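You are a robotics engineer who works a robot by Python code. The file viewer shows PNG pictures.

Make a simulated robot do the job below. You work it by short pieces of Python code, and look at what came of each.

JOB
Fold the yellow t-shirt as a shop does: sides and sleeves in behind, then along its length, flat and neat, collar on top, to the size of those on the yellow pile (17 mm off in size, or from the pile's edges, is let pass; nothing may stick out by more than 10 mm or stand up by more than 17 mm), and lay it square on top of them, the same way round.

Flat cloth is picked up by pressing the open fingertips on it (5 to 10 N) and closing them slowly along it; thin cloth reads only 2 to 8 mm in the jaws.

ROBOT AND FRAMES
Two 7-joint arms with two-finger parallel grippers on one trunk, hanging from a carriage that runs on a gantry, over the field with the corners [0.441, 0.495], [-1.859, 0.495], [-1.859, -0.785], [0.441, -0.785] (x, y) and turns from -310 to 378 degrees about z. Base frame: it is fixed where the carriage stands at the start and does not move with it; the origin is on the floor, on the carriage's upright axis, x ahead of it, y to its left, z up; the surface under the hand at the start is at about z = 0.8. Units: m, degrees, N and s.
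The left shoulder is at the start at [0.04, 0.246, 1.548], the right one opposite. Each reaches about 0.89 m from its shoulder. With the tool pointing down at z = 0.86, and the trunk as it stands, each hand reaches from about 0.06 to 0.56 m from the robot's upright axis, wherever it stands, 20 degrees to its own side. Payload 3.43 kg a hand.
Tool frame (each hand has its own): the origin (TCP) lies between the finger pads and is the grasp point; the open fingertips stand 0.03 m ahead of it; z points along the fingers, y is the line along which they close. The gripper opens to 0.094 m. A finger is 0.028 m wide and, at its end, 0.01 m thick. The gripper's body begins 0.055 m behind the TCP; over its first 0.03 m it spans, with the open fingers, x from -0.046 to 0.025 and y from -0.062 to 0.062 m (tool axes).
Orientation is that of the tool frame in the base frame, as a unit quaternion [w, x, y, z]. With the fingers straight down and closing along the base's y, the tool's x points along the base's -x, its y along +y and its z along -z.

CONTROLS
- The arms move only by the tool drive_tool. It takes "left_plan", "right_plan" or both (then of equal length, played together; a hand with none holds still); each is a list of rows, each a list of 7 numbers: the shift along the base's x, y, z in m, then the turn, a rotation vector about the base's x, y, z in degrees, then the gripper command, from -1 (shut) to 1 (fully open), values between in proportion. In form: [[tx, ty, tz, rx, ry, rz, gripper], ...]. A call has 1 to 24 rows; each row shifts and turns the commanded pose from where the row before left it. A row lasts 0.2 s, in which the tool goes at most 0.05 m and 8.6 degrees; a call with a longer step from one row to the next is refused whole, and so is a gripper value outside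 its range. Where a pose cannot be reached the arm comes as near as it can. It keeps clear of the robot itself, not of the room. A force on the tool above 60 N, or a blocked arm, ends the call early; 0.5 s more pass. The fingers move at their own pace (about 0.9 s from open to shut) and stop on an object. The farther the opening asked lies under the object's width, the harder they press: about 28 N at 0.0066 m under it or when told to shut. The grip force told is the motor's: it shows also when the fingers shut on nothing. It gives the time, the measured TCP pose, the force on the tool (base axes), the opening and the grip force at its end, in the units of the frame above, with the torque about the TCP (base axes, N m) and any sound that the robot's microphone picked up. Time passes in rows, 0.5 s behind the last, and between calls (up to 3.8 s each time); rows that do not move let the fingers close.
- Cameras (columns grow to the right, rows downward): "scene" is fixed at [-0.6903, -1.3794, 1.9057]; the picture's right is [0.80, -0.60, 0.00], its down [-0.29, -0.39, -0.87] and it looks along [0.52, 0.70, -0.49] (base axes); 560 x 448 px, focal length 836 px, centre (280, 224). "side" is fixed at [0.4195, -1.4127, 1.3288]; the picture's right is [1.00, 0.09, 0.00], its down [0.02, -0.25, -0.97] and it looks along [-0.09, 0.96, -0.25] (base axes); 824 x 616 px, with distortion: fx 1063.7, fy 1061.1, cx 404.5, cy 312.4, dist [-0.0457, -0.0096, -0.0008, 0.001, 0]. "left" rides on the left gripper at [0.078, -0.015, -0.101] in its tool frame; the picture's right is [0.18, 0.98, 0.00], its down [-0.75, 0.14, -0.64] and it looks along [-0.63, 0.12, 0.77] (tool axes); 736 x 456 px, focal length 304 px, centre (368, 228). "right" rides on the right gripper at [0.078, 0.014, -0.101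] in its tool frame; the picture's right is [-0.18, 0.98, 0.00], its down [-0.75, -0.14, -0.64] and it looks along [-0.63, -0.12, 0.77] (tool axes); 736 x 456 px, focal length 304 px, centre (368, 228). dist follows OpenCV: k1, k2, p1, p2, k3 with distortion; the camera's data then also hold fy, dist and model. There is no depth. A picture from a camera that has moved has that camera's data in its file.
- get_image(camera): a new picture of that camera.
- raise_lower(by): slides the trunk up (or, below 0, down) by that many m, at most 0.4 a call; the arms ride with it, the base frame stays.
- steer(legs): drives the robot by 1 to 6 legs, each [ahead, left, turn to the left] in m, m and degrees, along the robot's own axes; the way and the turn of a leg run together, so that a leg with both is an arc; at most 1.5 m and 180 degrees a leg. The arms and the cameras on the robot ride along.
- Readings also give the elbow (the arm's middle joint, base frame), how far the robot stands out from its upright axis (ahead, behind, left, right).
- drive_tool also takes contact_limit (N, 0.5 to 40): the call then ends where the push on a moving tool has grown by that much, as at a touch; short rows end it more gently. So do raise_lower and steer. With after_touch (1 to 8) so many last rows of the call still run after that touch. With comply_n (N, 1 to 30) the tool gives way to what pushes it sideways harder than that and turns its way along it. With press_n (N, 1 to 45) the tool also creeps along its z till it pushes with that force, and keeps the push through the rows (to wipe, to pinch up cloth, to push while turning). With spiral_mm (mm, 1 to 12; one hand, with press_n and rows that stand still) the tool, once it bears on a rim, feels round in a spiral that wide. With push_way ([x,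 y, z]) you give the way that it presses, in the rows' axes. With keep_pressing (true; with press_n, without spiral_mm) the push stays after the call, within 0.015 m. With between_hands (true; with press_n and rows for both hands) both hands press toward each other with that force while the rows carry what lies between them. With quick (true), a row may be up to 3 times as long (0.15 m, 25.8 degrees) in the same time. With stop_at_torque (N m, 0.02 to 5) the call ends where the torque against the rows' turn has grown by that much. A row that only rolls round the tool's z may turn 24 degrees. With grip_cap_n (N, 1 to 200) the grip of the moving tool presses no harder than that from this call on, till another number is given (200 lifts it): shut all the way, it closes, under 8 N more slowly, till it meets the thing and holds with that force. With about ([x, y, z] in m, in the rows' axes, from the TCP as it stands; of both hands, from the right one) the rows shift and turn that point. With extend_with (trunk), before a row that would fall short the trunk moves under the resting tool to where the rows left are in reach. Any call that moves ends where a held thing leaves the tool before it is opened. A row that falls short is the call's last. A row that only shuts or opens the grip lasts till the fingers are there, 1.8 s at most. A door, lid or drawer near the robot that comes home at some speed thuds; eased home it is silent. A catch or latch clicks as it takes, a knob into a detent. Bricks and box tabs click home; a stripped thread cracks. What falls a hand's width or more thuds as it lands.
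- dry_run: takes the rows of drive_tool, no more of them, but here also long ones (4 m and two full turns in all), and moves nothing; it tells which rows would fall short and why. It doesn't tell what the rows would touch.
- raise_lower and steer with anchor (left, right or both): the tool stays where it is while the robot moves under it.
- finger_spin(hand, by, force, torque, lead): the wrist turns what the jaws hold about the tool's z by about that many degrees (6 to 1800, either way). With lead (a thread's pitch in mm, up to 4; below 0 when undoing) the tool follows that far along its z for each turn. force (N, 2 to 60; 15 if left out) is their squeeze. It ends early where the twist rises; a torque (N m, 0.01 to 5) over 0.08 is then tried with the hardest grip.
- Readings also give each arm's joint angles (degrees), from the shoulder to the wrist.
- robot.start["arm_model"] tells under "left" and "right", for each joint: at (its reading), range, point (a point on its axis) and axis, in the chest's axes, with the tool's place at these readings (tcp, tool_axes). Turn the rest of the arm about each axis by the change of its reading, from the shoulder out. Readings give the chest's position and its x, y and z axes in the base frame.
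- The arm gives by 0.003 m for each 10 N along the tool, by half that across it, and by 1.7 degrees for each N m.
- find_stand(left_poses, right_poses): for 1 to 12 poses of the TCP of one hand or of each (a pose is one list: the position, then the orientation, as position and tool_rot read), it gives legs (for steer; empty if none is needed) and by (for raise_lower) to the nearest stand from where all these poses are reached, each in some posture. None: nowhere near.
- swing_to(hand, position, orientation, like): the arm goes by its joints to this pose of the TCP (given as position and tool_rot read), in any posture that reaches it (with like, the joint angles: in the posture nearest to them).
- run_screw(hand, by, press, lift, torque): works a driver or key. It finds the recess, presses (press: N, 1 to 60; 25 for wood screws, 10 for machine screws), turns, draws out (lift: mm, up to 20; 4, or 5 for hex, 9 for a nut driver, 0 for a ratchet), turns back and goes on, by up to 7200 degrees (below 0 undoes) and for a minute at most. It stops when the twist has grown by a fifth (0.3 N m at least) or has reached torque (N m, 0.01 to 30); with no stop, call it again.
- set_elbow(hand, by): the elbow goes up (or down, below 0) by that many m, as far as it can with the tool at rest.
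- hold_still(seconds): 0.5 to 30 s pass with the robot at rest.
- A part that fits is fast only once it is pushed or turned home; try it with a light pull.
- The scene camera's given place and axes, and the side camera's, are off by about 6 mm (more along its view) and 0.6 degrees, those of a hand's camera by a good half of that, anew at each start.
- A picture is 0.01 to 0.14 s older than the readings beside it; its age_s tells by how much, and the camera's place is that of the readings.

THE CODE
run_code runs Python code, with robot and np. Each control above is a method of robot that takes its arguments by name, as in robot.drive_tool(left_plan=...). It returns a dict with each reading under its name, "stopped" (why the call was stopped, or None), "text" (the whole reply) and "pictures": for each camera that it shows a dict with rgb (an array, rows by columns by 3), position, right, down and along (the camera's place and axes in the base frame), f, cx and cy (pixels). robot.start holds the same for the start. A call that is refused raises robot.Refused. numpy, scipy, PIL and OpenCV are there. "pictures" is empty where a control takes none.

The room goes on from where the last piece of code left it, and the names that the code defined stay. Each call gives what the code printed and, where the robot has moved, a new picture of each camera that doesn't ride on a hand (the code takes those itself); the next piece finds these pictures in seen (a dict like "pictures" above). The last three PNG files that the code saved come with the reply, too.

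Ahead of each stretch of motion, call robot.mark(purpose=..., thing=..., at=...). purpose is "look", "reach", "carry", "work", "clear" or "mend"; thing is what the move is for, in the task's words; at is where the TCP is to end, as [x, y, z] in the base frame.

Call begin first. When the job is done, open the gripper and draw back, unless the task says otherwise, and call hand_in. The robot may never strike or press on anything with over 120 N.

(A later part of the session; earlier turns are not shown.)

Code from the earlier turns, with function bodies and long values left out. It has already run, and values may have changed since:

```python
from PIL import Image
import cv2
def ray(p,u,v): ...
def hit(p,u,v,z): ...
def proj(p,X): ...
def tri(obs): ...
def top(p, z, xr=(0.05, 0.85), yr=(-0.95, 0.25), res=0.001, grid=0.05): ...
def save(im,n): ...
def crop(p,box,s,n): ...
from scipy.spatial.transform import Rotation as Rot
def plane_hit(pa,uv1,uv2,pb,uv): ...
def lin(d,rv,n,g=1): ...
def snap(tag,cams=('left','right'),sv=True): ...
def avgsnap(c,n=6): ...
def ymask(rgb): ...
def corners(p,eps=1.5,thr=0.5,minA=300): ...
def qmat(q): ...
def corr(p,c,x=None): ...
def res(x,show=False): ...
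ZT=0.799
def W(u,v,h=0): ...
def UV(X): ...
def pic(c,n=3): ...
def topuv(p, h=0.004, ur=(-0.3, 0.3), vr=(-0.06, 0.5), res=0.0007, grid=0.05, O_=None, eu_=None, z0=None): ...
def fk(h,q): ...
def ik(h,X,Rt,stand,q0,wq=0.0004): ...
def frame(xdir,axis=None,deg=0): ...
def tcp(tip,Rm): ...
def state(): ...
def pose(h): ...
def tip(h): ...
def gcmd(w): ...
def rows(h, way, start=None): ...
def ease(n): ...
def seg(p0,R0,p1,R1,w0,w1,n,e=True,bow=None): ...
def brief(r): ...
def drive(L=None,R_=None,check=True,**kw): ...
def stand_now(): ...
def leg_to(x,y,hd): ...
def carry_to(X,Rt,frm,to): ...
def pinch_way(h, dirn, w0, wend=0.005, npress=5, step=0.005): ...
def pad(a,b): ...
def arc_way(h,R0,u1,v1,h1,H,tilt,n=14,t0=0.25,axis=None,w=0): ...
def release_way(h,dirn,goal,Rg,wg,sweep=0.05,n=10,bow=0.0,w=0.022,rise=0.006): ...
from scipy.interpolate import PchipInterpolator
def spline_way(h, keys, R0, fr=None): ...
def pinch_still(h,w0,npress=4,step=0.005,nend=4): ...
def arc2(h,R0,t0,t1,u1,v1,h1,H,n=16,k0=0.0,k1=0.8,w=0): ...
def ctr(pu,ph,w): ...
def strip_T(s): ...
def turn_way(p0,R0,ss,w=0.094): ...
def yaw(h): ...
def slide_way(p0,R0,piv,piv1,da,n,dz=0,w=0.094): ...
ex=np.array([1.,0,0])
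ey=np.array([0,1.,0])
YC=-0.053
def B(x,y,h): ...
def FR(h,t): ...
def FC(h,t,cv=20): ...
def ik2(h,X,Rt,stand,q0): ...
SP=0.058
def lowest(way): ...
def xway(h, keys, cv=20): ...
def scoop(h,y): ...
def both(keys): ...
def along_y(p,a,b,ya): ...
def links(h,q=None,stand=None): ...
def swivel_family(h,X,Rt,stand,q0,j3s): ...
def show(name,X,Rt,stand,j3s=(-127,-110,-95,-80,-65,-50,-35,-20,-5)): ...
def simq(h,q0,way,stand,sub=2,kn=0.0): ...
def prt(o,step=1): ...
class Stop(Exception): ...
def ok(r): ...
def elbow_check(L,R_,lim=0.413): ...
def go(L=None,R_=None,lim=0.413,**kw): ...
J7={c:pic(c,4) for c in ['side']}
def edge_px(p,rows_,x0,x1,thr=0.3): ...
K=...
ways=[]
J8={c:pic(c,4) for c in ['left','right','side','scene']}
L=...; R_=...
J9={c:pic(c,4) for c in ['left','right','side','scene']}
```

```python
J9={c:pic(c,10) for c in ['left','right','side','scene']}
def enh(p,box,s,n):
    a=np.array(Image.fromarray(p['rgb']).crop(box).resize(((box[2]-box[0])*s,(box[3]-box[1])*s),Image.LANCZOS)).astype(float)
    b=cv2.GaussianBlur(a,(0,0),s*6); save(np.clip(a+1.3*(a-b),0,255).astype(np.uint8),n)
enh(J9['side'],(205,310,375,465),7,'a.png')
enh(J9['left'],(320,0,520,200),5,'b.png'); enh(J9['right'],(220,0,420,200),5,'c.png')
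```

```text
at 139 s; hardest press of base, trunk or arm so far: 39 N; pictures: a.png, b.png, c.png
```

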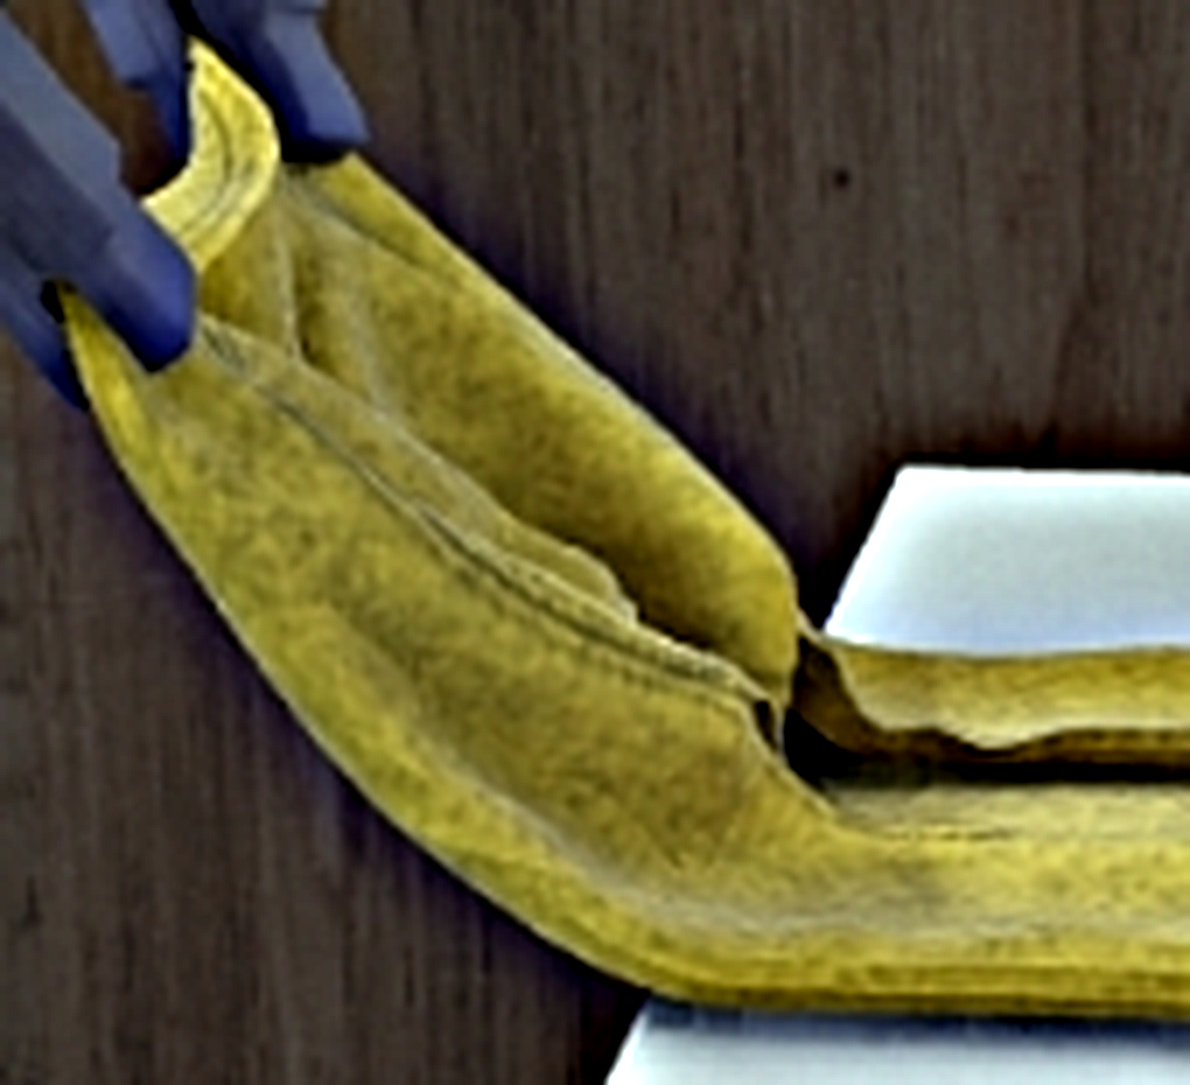

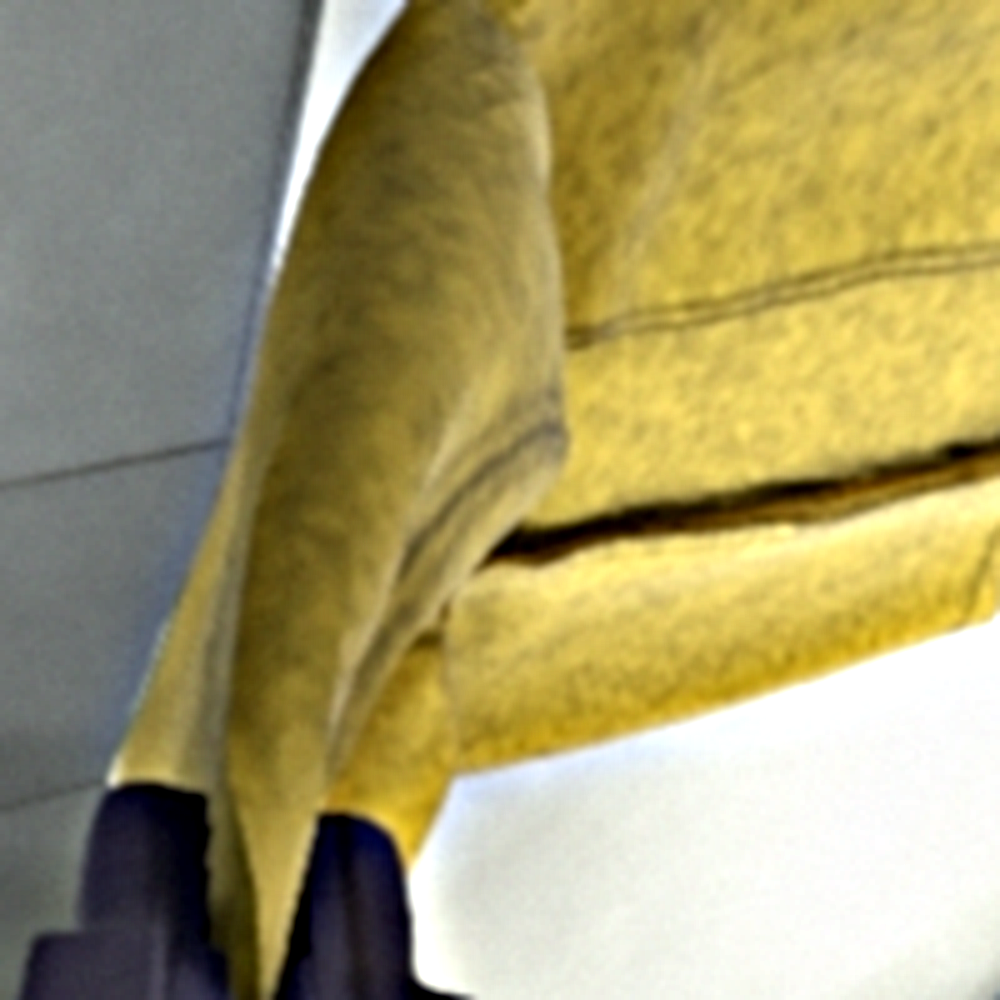

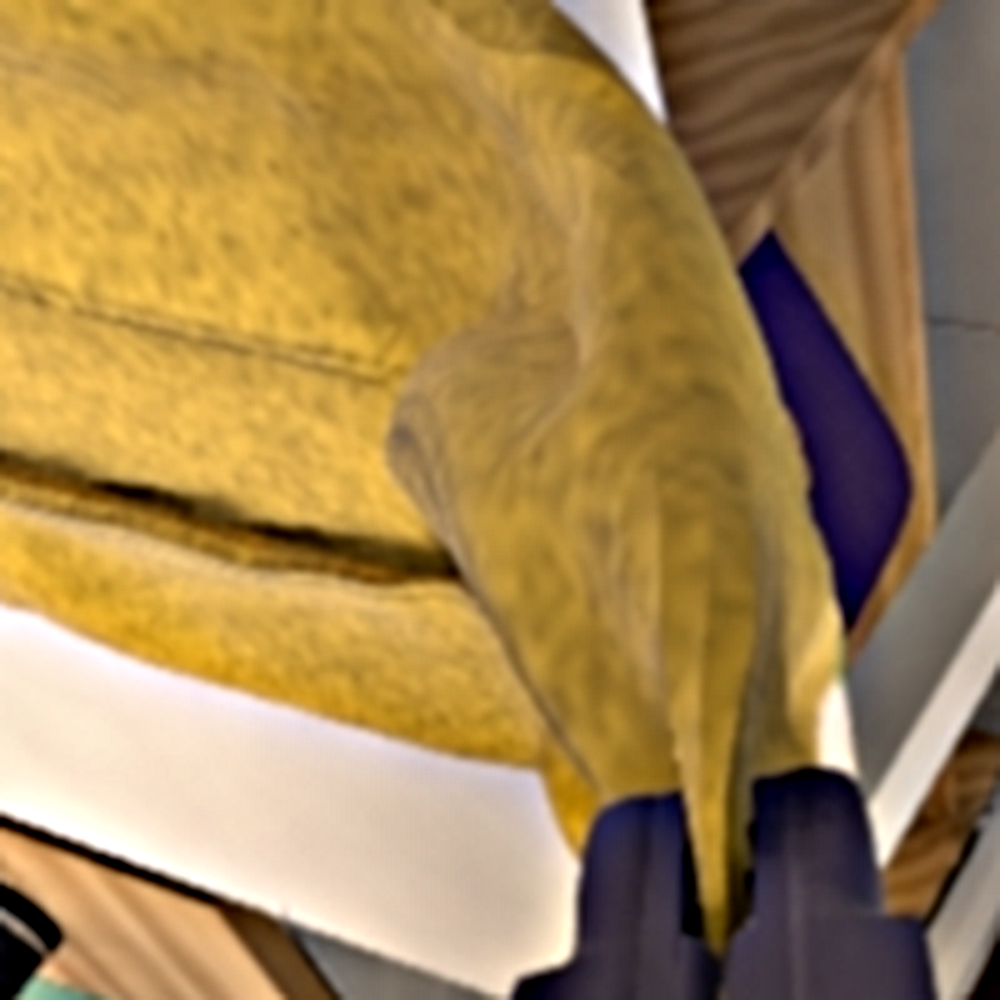

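```python
from scipy.spatial.transform import Slerp, RotationSpline
def poseway(h,keys,start=None):
    # keys: (row, fingertip xyz, R, opening); row 0 is the present pose
    p,Rm=pose(h) if start is None else start
    w0=keys[0]; ks=[(0,p+0.03*Rm[:,2],Rm,w0)]+keys[1:]
    t=np.array([k[0] for k in ks],float); f=PchipInterpolator(t,np.array([[*k[1],k[3]] for k in ks]))
    sl=Slerp(t,Rot.from_matrix([k[2] for k in ks])); way=[]
    for i in range(1,int(t[-1])+1):
        v=f(i); Rt=sl(i).as_matrix(); way.append((tcp(v[:3],Rt),Rt,max(v[3],0)))
    return way
def steps(h,w,start=None):
    a=np.array(rows(h,w,start)); return round(np.linalg.norm(a[:,:3],axis=1).max(),4),round(np.linalg.norm(a[:,3:6],axis=1).max(),2)
def mixR(a,b,s): return Rot.from_rotvec(Rot.from_matrix(b@a.T).as_rotvec()*s).as_matrix()@a
RX=frame(ex)
X=tip('right'); Rr=pose('right')[1]; zr=Rr[:,2]
XH=hit(J9['side'],480,460,0.802)[0]; print('hem',XH)
Rw=poseway('right',[0,(1,X,Rr,0.018),(2,X-0.002*zr,Rr,0.028),(4,X-0.045*zr-0.01*ey,Rr,0.04),(8,B(0.13,-0.19,0.17),mixR(Rr,RX,0.3),0.07),(13,B(0.26,-0.13,0.12),mixR(Rr,RX,0.72),0.094),(17,B(0.31,YC,0.05),RX,0.094),(20,B(0.31,YC,0.011),RX,0.094)])
print(steps('right',Rw)); stn=(*stand_now(),0)
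o=simq('right',state()['right_joint angles'],Rw,stn); prt(o,2)
print(robot.dry_run(right_plan=rows('right',Rw))['text'])
R2=seg(Rw[-1][0],RX,Rw[-1][0]+ex*0.145,RX,0.094,0.094,12); prt(simq('right',o[-1][0],R2,stn),4)
Lw=xway('left',[(0,0.075,YC+SP,0.122,-32,0),(12,0.166,YC+SP,0.007,-52,0)]); prt(simq('left',state()['left_joint angles'],Lw,stn),3)
print(robot.dry_run(left_plan=rows('left',Lw))['text'])
```

```text
hem 0.41119197869209567
(np.float64(0.0367), np.float64(7.6))
    [ -19.   30. -110.   89.   71.  -19.  -45.] 0.0 [ 0.065 -0.443  1.261]
    [ -21.   32. -112.   92.   74.  -18.  -47.] 0.0 [ 0.059 -0.453  1.268]
    [ -19.   39. -115.  101.   74.  -19.  -55.] 0.0 [ 0.074 -0.489  1.285]
    [ -10.   49. -116.  113.   64.  -27.  -65.] 0.0 [ 0.124 -0.535  1.309]
    [   0.   53. -114.  121.   51.  -39.  -71.] 0.0 [ 0.167 -0.552  1.32 ]
    [  10.   50. -107.  120.   24.  -53.  -65.] 0.0 [ 0.212 -0.54   1.309]
    [ 11.  41. -90. 113. -14. -61. -54.] 0.0 [ 0.232 -0.5    1.278]
    [ 11.  27. -80.  99. -34. -64. -55.] 0.0 [ 0.244 -0.427  1.239]
    [ 14.  15. -81.  83. -41. -64. -61.] 0.0 [ 0.266 -0.36   1.225]
    [ 16.  14. -85.  77. -35. -60. -64.] 0.0 [ 0.273 -0.35   1.225]
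    [ 16.  13. -86.  74. -33. -58. -65.] 0.0 [ 0.274 -0.344  1.225]
every row is in reach
    [ 17.  13. -85.  73. -34. -57. -65.] 0.0 [ 0.277 -0.343  1.225]
    [ 20.  10. -81.  68. -38. -55. -67.] 0.0 [ 0.296 -0.33   1.23 ]
    [ 24.   7. -77.  59. -41. -50. -70.] 0.0 [ 0.322 -0.309  1.24 ]
    [ 26.   4. -76.  54. -42. -48. -72.] 0.0 [ 0.335 -0.296  1.246]
    [ -19.   29. -110.   86.   71.  -18.  -44.] 0.0 [0.065 0.329 1.257]
    [ -19.   25. -108.   76.   71.  -14.  -40.] 0.0 [0.067 0.308 1.248]
    [ -18.   20. -106.   64.   70.  -10.  -34.] 0.0 [0.067 0.28  1.239]
    [ -19.   13. -103.   47.   70.   -3.  -27.] 0.0 [0.062 0.238 1.232]
    [-21.   4. -97.  28.  70.   6. -21.] 0.0 [0.054 0.184 1.231]
every row is in reach
at 139 s; hardest press of base, trunk or arm so far: 39 N; pictures: scene, side
```

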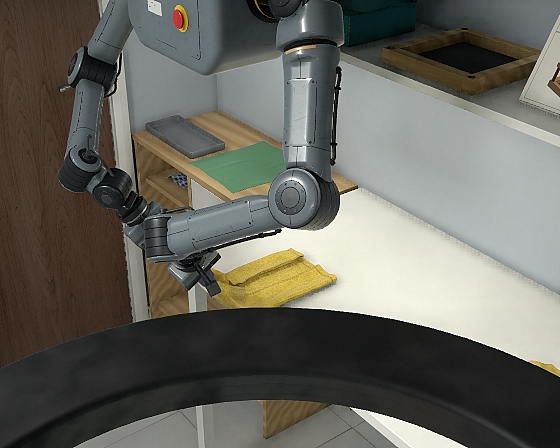

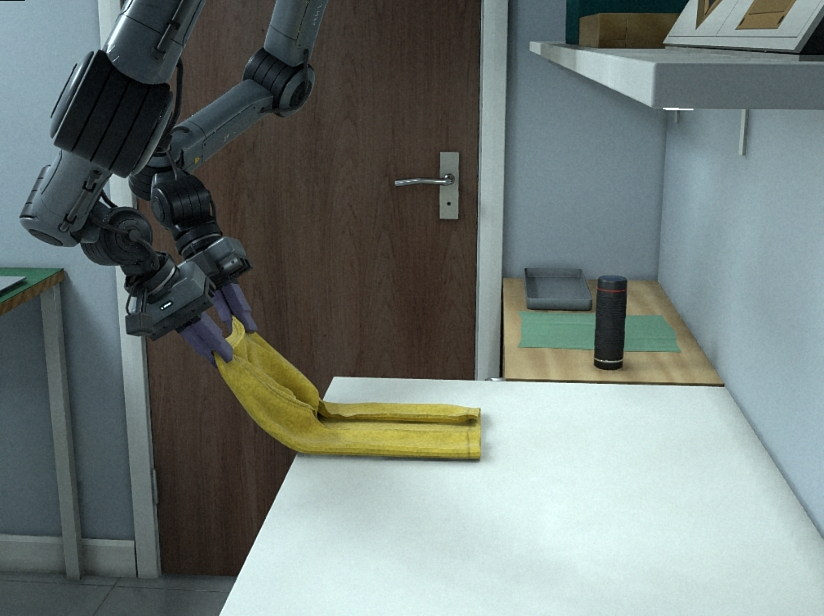

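```python
L,R_=both([(0,0,0,-32,0),(3,0.112,0.146,-25,0),(6,0.160,0.162,-14,0)])
robot.mark(purpose="mend",thing="yellow t-shirt: lay the strip back to flatten the sleeves",at=list(map(float,tcp(B(0.31,YC,0.007),RX))))
go(L,R_)
X=tip('right'); Rr=pose('right')[1]; zr=Rr[:,2]
Rw=poseway('right',[0,(1,X,Rr,0.018),(2,X-0.002*zr,Rr,0.028),(4,X-0.042*zr-0.015*ey,Rr,0.04),(7,B(0.215,-0.175,0.2),mixR(Rr,RX,0.22),0.065),(12,B(0.31,-0.125,0.12),mixR(Rr,RX,0.68),0.094),(16,B(0.325,YC,0.055),RX,0.094),(18,B(0.325,YC,0.035),RX,0.094)])
print(steps('right',Rw))
go(None,Rw)
K1={c:pic(c,4) for c in ['left','right','side','scene']}
save(np.vstack([K1['left']['rgb'],K1['right']['rgb']]),'a.png')
crop(K1['side'],(220,280,550,480),5,'b.png')
```

```text
sim left elbow x max 0.142 j2 min 31.6 err 0.0 end [  -6.   43. -104.  117.   48.  -46.  -38.]
  sim right elbow x max 0.141 j2 min 31.5 err 0.0 end [  -6.   42. -104.  117.   48.  -46.  -38.]
t 140.9 stopped None
  left tip uvh [-0.2444  0.3461  0.1623] tcp [0.1527, 0.0156, 0.9886] F [-1.3, -0.3, -1.1] open 0.0075 grip 16.3 q [-5.5, 42.7, -104.7, 117.3, 47.7, -45.0, -37.2]
  right tip uvh [-0.2603  0.2318  0.1622] tcp [0.1518, -0.1205, 0.9885] F [-0.4, 1.2, 0.7] open 0.0042 grip 28.1 q [-6.1, 41.9, -104.5, 117.0, 49.0, -45.6, -38.9]
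  stand [0.1379, -0.0558, -0.1] [0.1379, -0.0536, 1.5484]
  > left joints allow a turn about the tool's z of: [150.0, -250.0]
  > right joints allow a turn about the tool's z of: [250.0, -150.0]
  > hardest press of base, trunk or arm so far: 39 N
  > stops so far: 3
  elbows [0.145, 0.4, 1.281] [0.141, -0.504, 1.279]
(np.float64(0.0323), np.float64(8.31))
  sim right elbow x max 0.336 j2 min 11.2 err 0.0 end [ 29.  11. -98.  77. -46. -52. -42.]
t 145.7 stopped None
  left tip uvh [-0.2444  0.3457  0.1623] tcp [0.1527, 0.0152, 0.9885] F [-1.4, 0.1, -1.7] open 0.0075 grip 15.8 q [-5.6, 42.7, -104.7, 117.2, 47.8, -44.9, -37.3]
  right tip uvh [-0.0871  0.2655  0.0343] tcp [0.3259, -0.054, 0.8633] F [0.5, 0.5, 0.0] open 0.0921 grip 0.0 q [29.5, 10.8, -99.9, 76.5, -46.3, -51.0, -40.5]
  stand [0.138, -0.0559, -0.1] [0.1382, -0.0537, 1.5483]
  > right joints allow a turn about the tool's z of: [270.0, -170.0]
  > hardest press of base, trunk or arm so far: 39 N
  > stops so far: 3
  elbows [0.145, 0.4, 1.281] [0.34, -0.333, 1.251]
at 146 s; hardest press of base, trunk or arm so far: 39 N; pictures: scene, side, a.png, b.png
```

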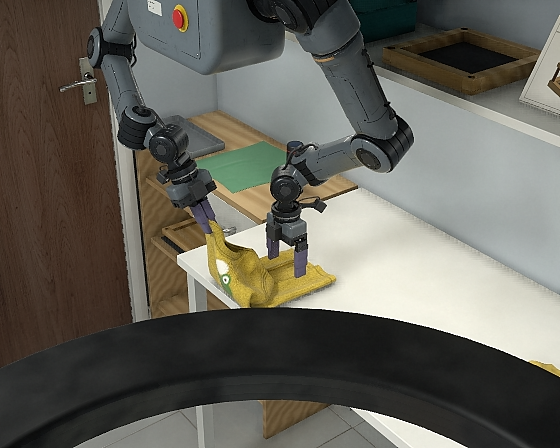

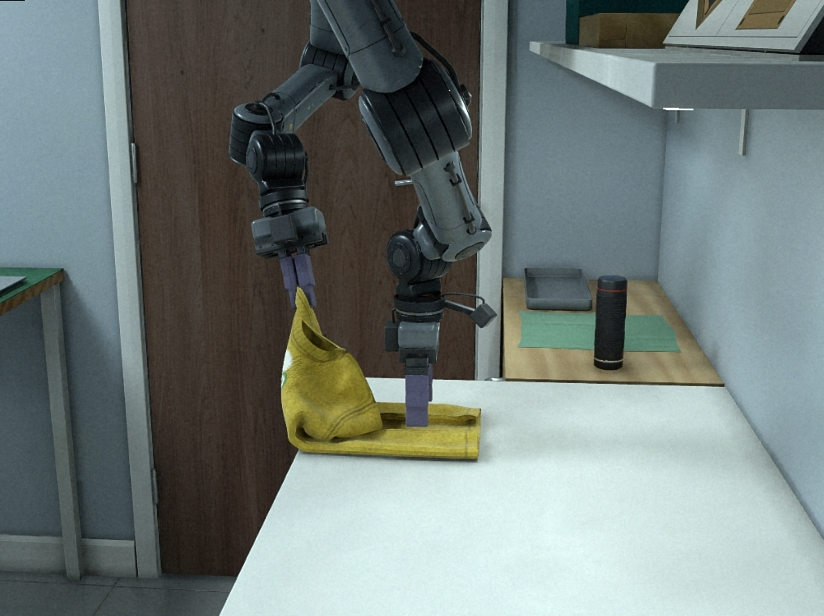

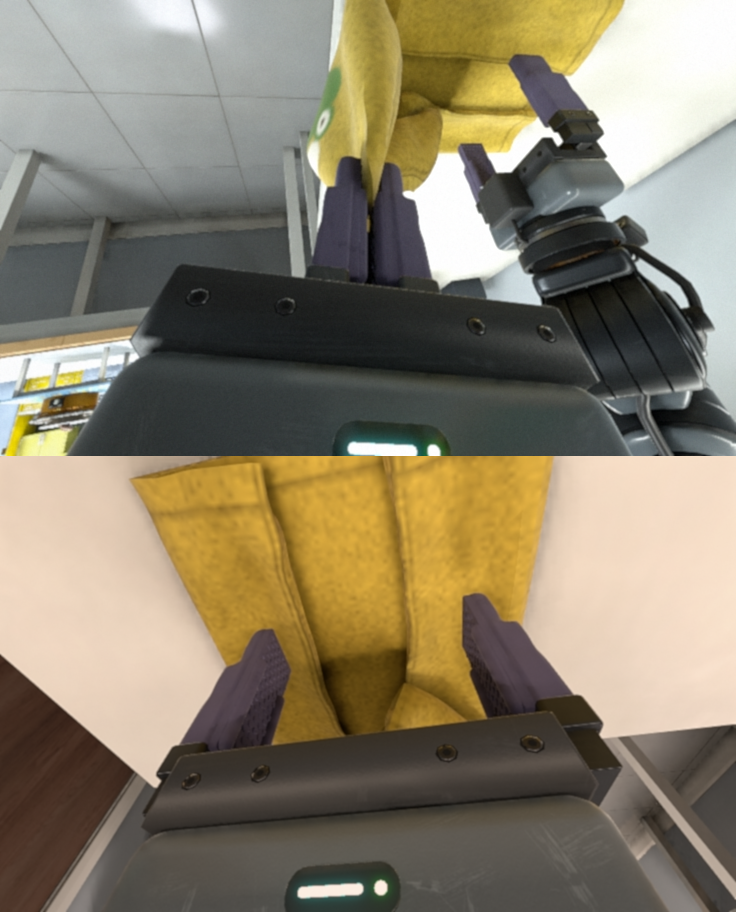

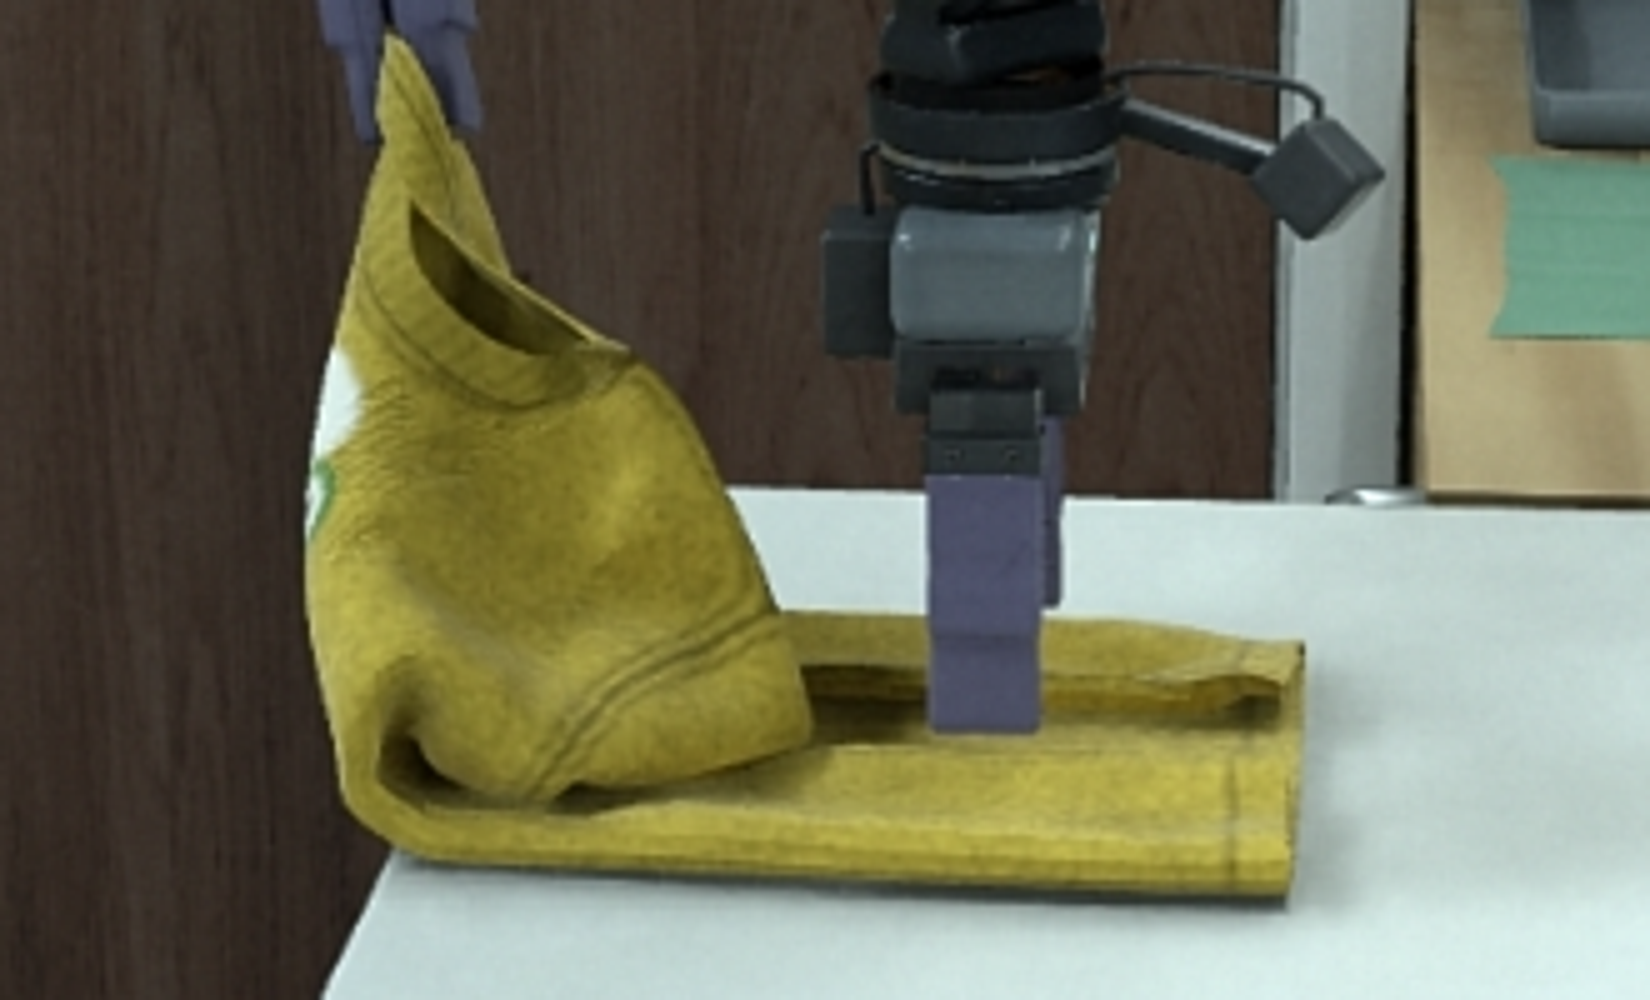

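```python
X=tip('left')
L=xway('left',[(0,X[0],X[1],X[2]-ZT,-14,0),(4,0.098,YC+SP,0.135,-30,0),(6,0.094,YC+SP,0.122,-34,0),(12,0.122,YC+SP,0.058,-46,0),(18,0.166,YC+SP,0.007,-52,0)])
Rw=poseway('right',[0.094,(2,B(0.325,YC,0.012),RX,0.094),(4,B(0.325,YC,0.005),RX,0.094),(6,B(0.332,YC,0.005),RX,0.094),(12,B(0.400,YC,0.005),RX,0.094),(18,B(0.467,YC,0.005),RX,0.094)])
go(L,Rw)
K2={c:pic(c,4) for c in ['left','right','side','scene']}
save(np.vstack([K2['left']['rgb'],K2['right']['rgb']]),'a.png')
crop(K2['side'],(240,340,620,500),4,'b.png')
crop(K2['scene'],(185,210,395,320),7,'c.png')
```

```text
sim left elbow x max 0.121 j2 min 3.7 err 0.0 end [-21.   4. -97.  27.  70.   6. -20.]
  sim right elbow x max 0.379 j2 min 0.4 err 0.0 end [ 37.   0. -96.  47. -45. -33. -54.]
t 149.9 stopped None
  left tip uvh [-0.2383  0.3449  0.007 ] tcp [0.1436, 0.0149, 0.8235] F [-1.6, -0.1, 1.7] open 0.0075 grip 16.4 q [-21.5, 4.8, -93.6, 30.3, 68.6, 8.2, -23.6]
  right tip uvh [0.0523 0.2491 0.0064] tcp [0.4665, -0.0522, 0.8354] F [-1.6, 1.2, 2.3] open 0.0921 grip 0.1 q [36.8, 0.6, -95.7, 47.8, -45.4, -32.9, -53.7]
  stand [0.138, -0.0558, -0.1] [0.1381, -0.0537, 1.548]
  > left joints allow a turn about the tool's z of: [170.0, -290.0]
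  > right joints allow a turn about the tool's z of: [220.0, -160.0]
  > hardest press of base, trunk or arm so far: 39 N
  > stops so far: 3
  elbows [0.052, 0.19, 1.232] [0.379, -0.273, 1.275]
at 150 s; hardest press of base, trunk or arm so far: 39 N; pictures: scene, side, a.png, b.png, c.png
```

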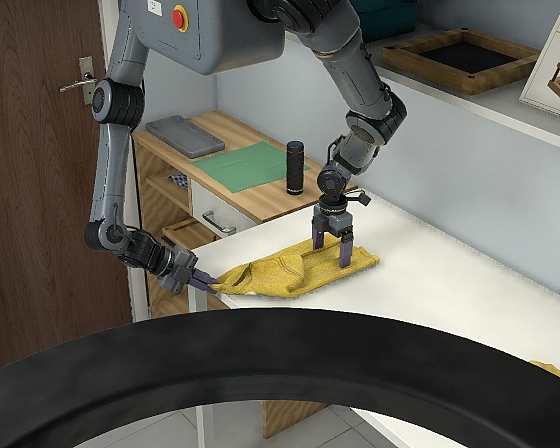

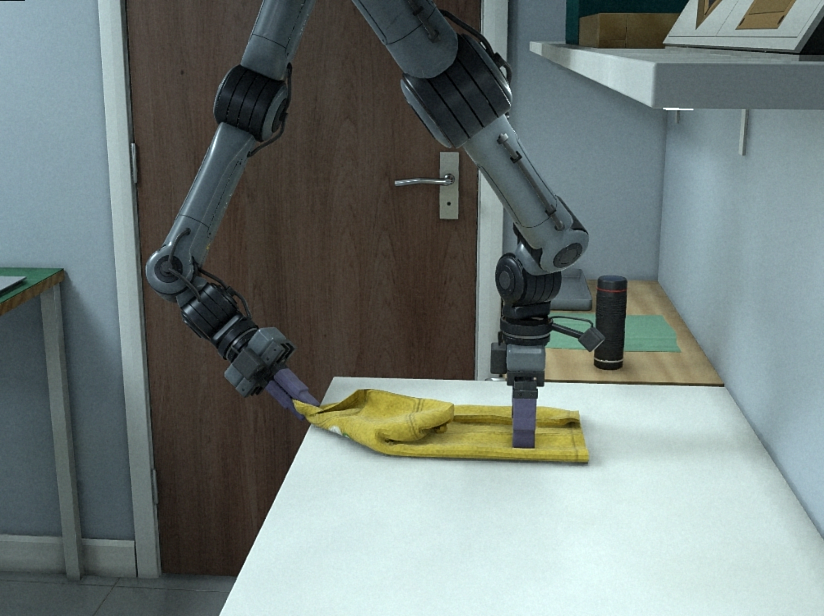

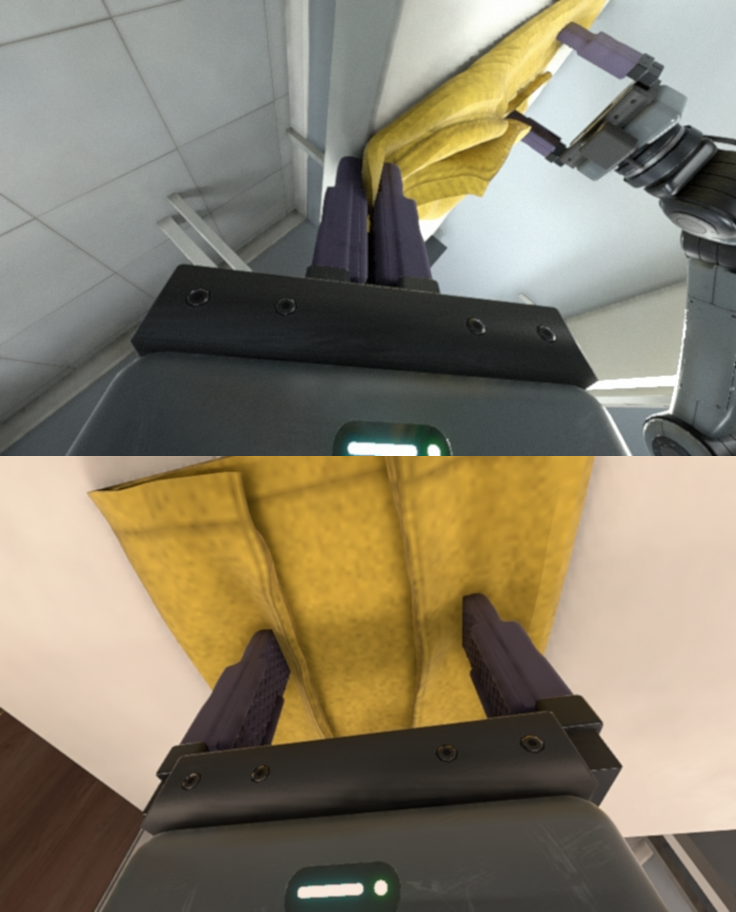

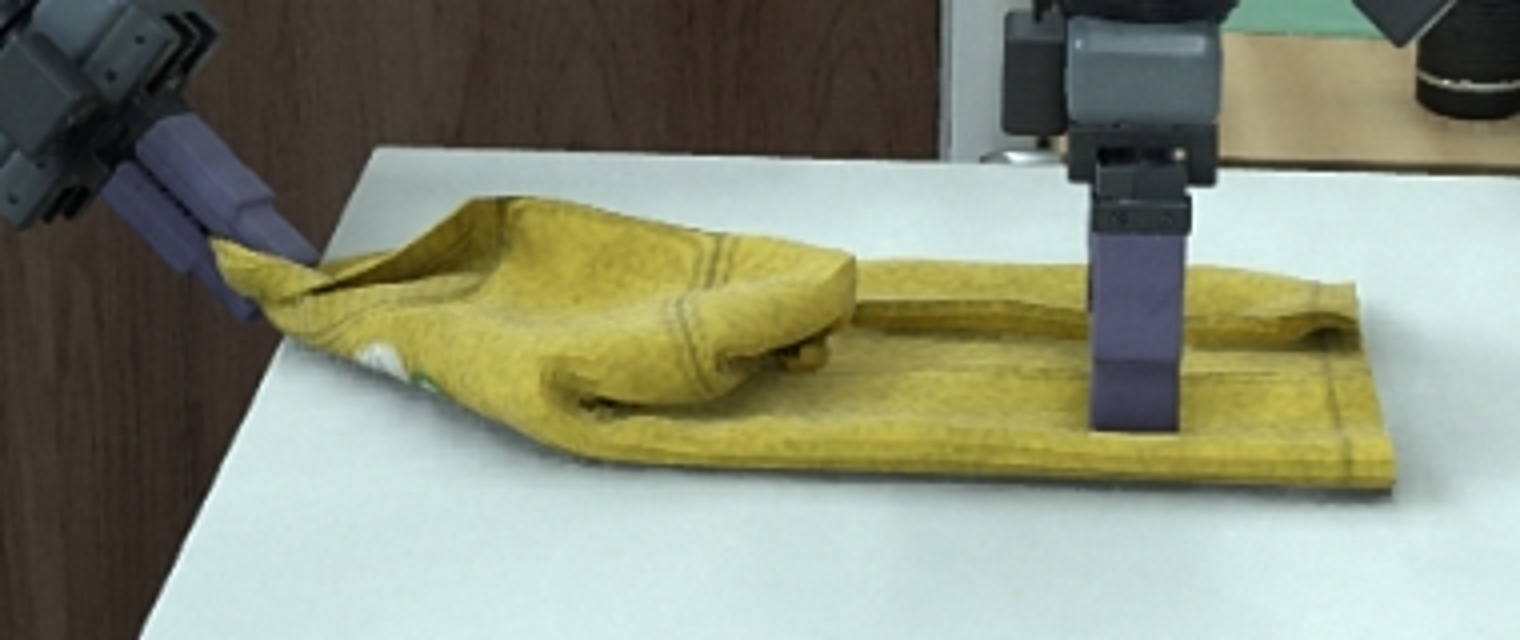

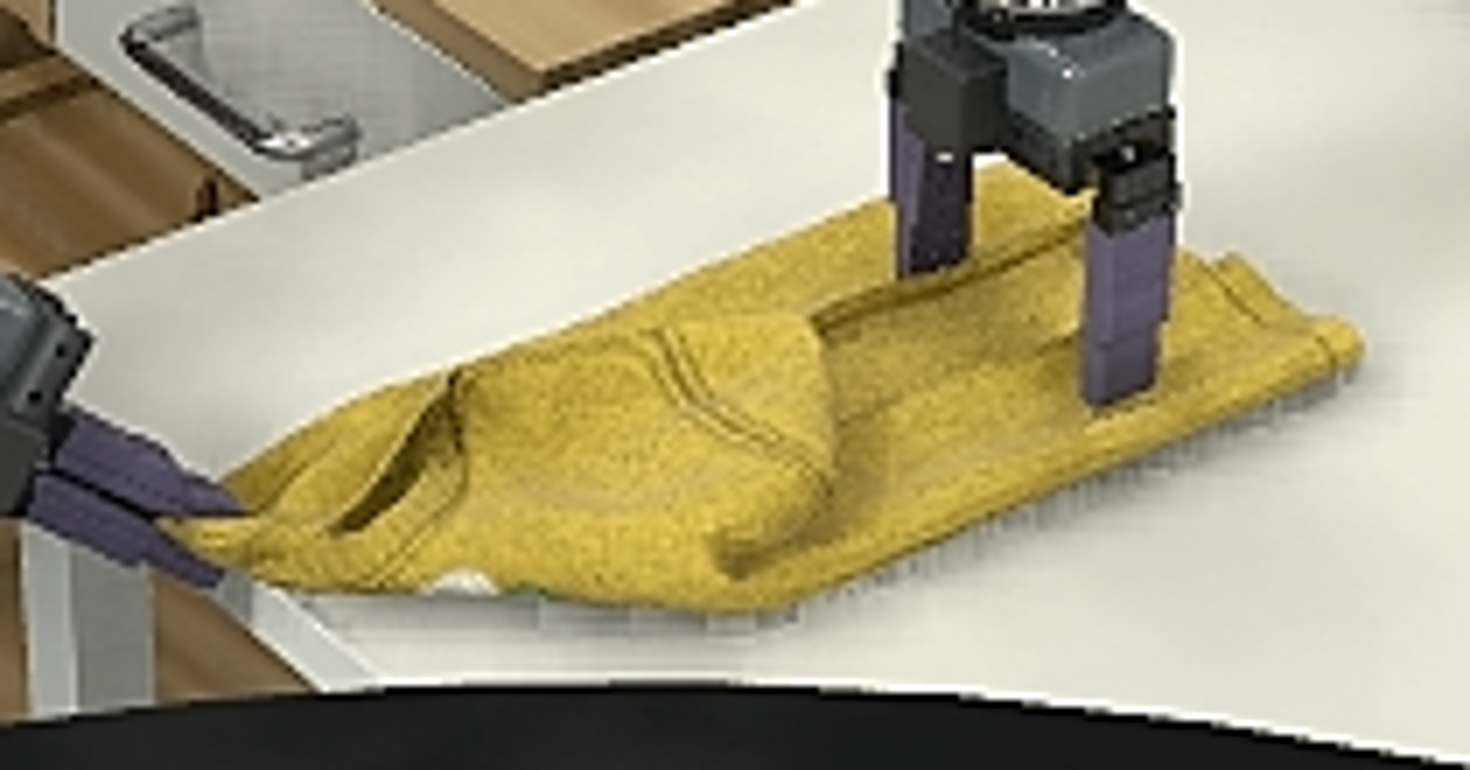

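```python
import inspect
pS=pic('side',4); pC=pic('scene',4); pL=pic('left',4); pR=pic('right',4)
save(pS['rgb'],'a_side.png'); save(pL['rgb'],'a_left.png'); save(pR['rgb'],'a_right.png')
print(tip('left'),tip('right'))
```

```text
[0.1658 0.0047 0.806 ] [ 0.4664 -0.0521  0.8054]
at 150 s; hardest press of base, trunk or arm so far: 39 N; pictures: a_side.png, a_left.png, a_right.png
```

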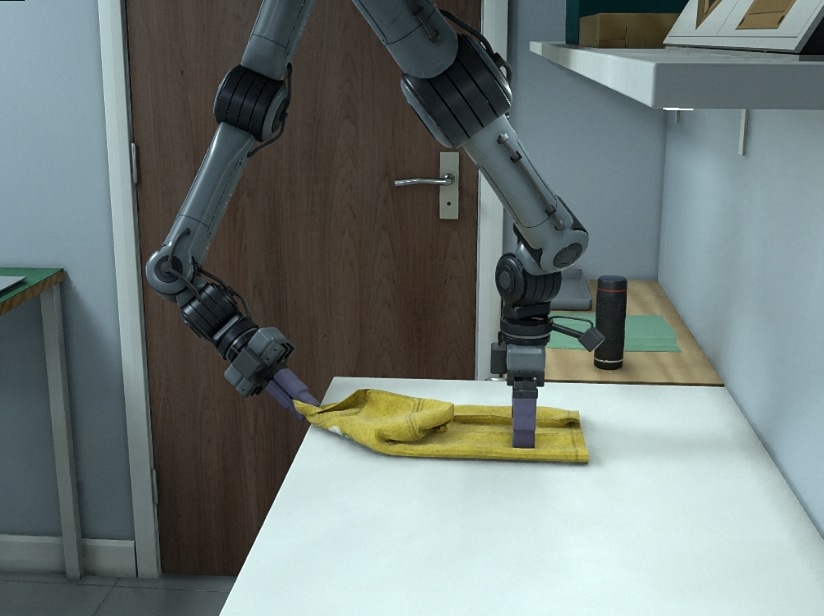

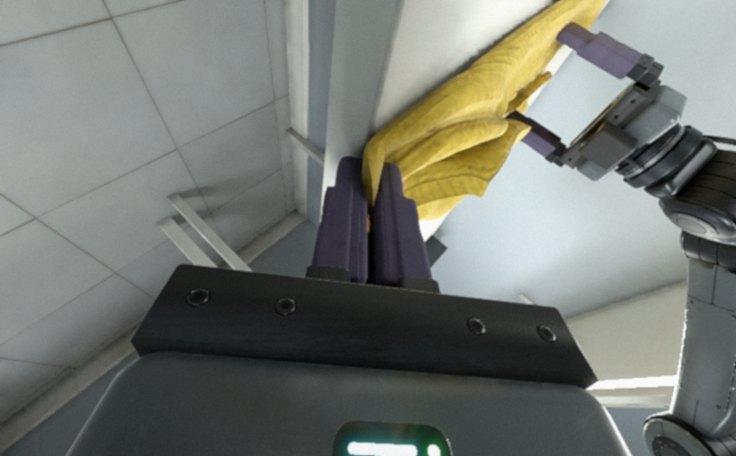

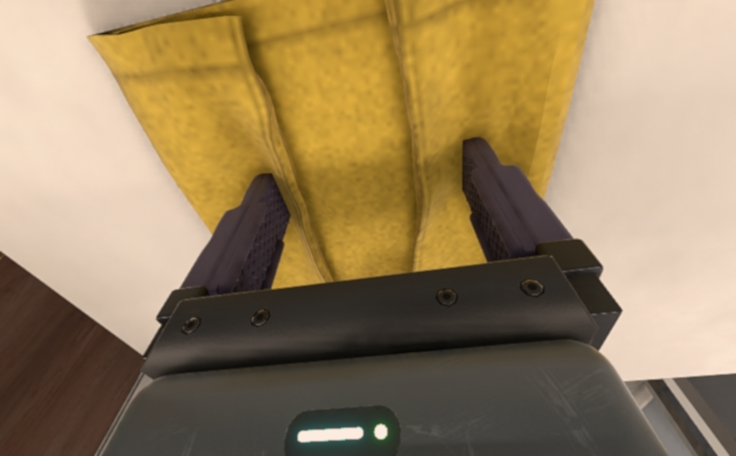

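```python
import numpy as np
crop(pS,(270,350,480,490),5,'b_side.png')
crop(pC,(150,190,400,380),4,'b_scene.png')
crop(pL,(330,0,620,260),4,'b_left.png')
```

```text
at 150 s; hardest press of base, trunk or arm so far: 39 N; pictures: b_side.png, b_scene.png, b_left.png
```

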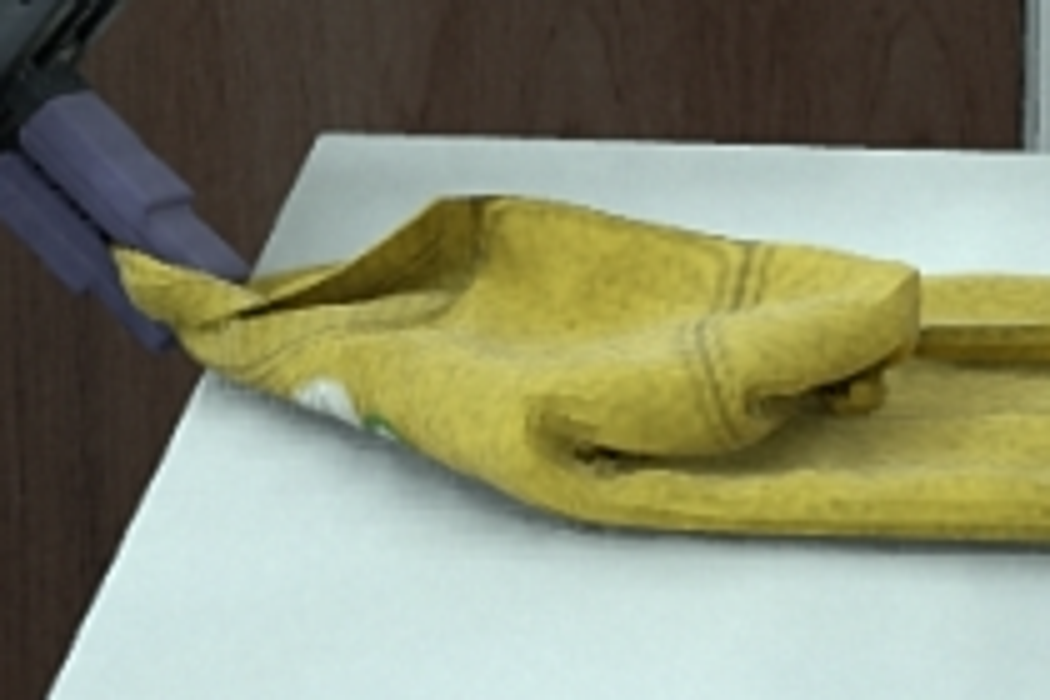

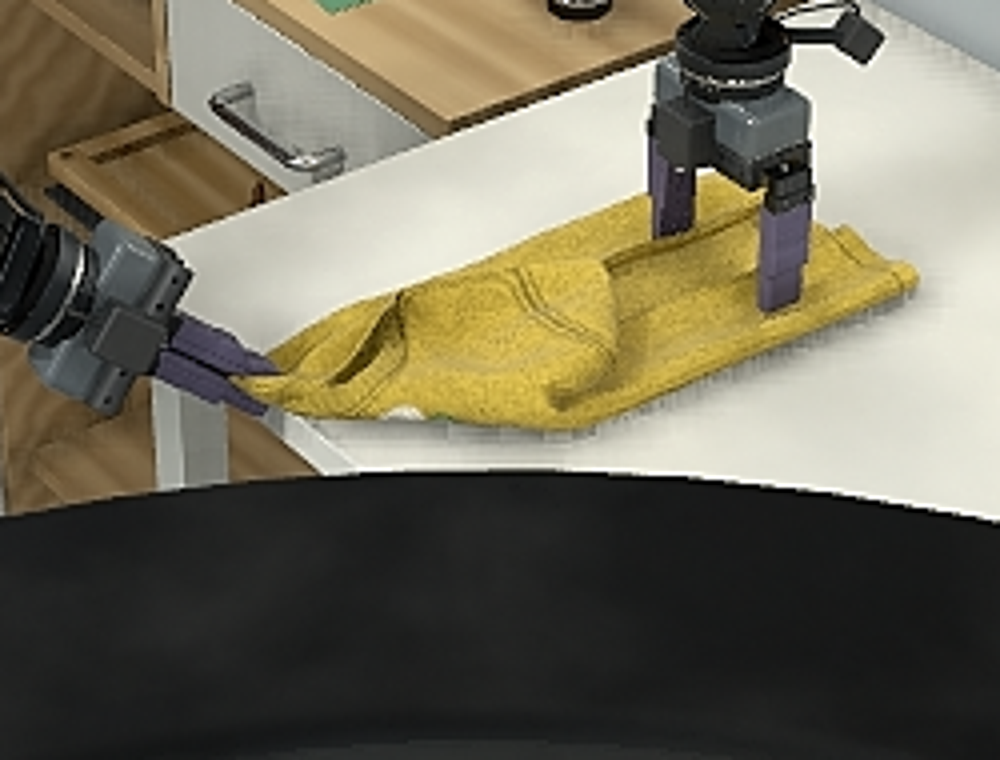

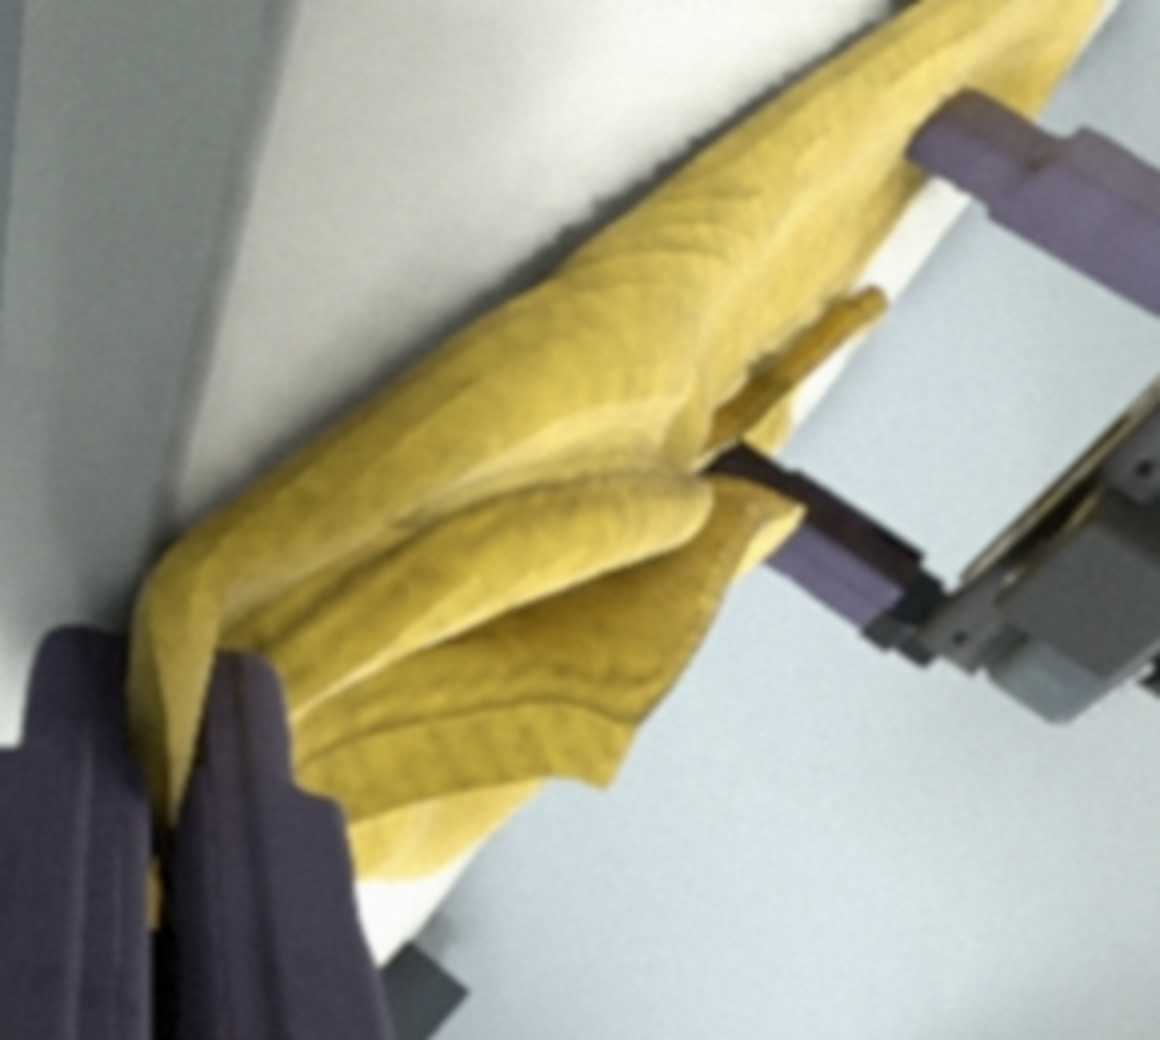

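```python
def S(u,v): return (pS,270+u/5,350+v/5)
def C(u,v): return (pC,150+u/4,190+v/4)
def Lq(u,v): return (pL,330+u/4,v/4)
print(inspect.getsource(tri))
print('neck tip',tri([S(440,198),C(400,290),Lq(608,785)]))
print('neck tip S-L',tri([S(440,198),Lq(608,785)]))
print('band seam',tri([S(487,198),C(410,291),Lq(640,720)]))
print('band seam S-L',tri([S(487,198),Lq(640,720)]))
print('shoulder seam',tri([S(760,243),C(520,267)]))
print('sleeve corner',tri([S(918,268),C(605,262),Lq(803,510)]))
print('sleeve corner S-C',tri([S(918,268),C(605,262)]))
print('left neck tip',tri([S(115,250),C(232,378)]))
print('fold kink',tri([S(530,410),C(548,390)]))
print('fold base',tri([S(590,525),C(570,430)]))
print('arm seam low',tri([S(735,440),C(610,360)]))
print(state() )
```

```text
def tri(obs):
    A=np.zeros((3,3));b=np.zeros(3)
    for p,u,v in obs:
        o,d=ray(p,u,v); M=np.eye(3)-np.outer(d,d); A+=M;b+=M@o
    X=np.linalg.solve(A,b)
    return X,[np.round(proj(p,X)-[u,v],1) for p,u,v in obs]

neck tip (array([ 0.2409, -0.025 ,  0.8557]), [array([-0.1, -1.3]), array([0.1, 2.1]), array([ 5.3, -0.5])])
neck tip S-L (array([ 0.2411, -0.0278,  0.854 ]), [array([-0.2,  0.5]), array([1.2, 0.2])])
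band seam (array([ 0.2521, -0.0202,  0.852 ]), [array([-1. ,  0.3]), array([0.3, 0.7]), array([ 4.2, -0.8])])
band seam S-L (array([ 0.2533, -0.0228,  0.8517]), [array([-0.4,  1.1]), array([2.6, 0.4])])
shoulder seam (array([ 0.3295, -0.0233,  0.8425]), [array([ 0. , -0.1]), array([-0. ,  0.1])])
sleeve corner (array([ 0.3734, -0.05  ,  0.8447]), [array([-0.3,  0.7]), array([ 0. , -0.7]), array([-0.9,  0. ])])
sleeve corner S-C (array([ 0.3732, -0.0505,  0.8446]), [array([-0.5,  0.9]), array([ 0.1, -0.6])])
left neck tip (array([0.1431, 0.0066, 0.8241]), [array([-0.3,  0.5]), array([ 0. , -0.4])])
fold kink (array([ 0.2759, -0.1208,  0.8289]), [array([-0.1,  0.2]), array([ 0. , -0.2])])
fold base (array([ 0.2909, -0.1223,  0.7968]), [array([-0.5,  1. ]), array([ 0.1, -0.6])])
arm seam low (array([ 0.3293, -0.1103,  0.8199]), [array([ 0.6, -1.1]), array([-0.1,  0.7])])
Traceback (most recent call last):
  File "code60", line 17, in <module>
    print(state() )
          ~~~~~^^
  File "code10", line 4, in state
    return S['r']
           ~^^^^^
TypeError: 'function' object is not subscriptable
at 150 s; hardest press of base, trunk or arm so far: 39 N; pictures: none, as the robot has not moved
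```

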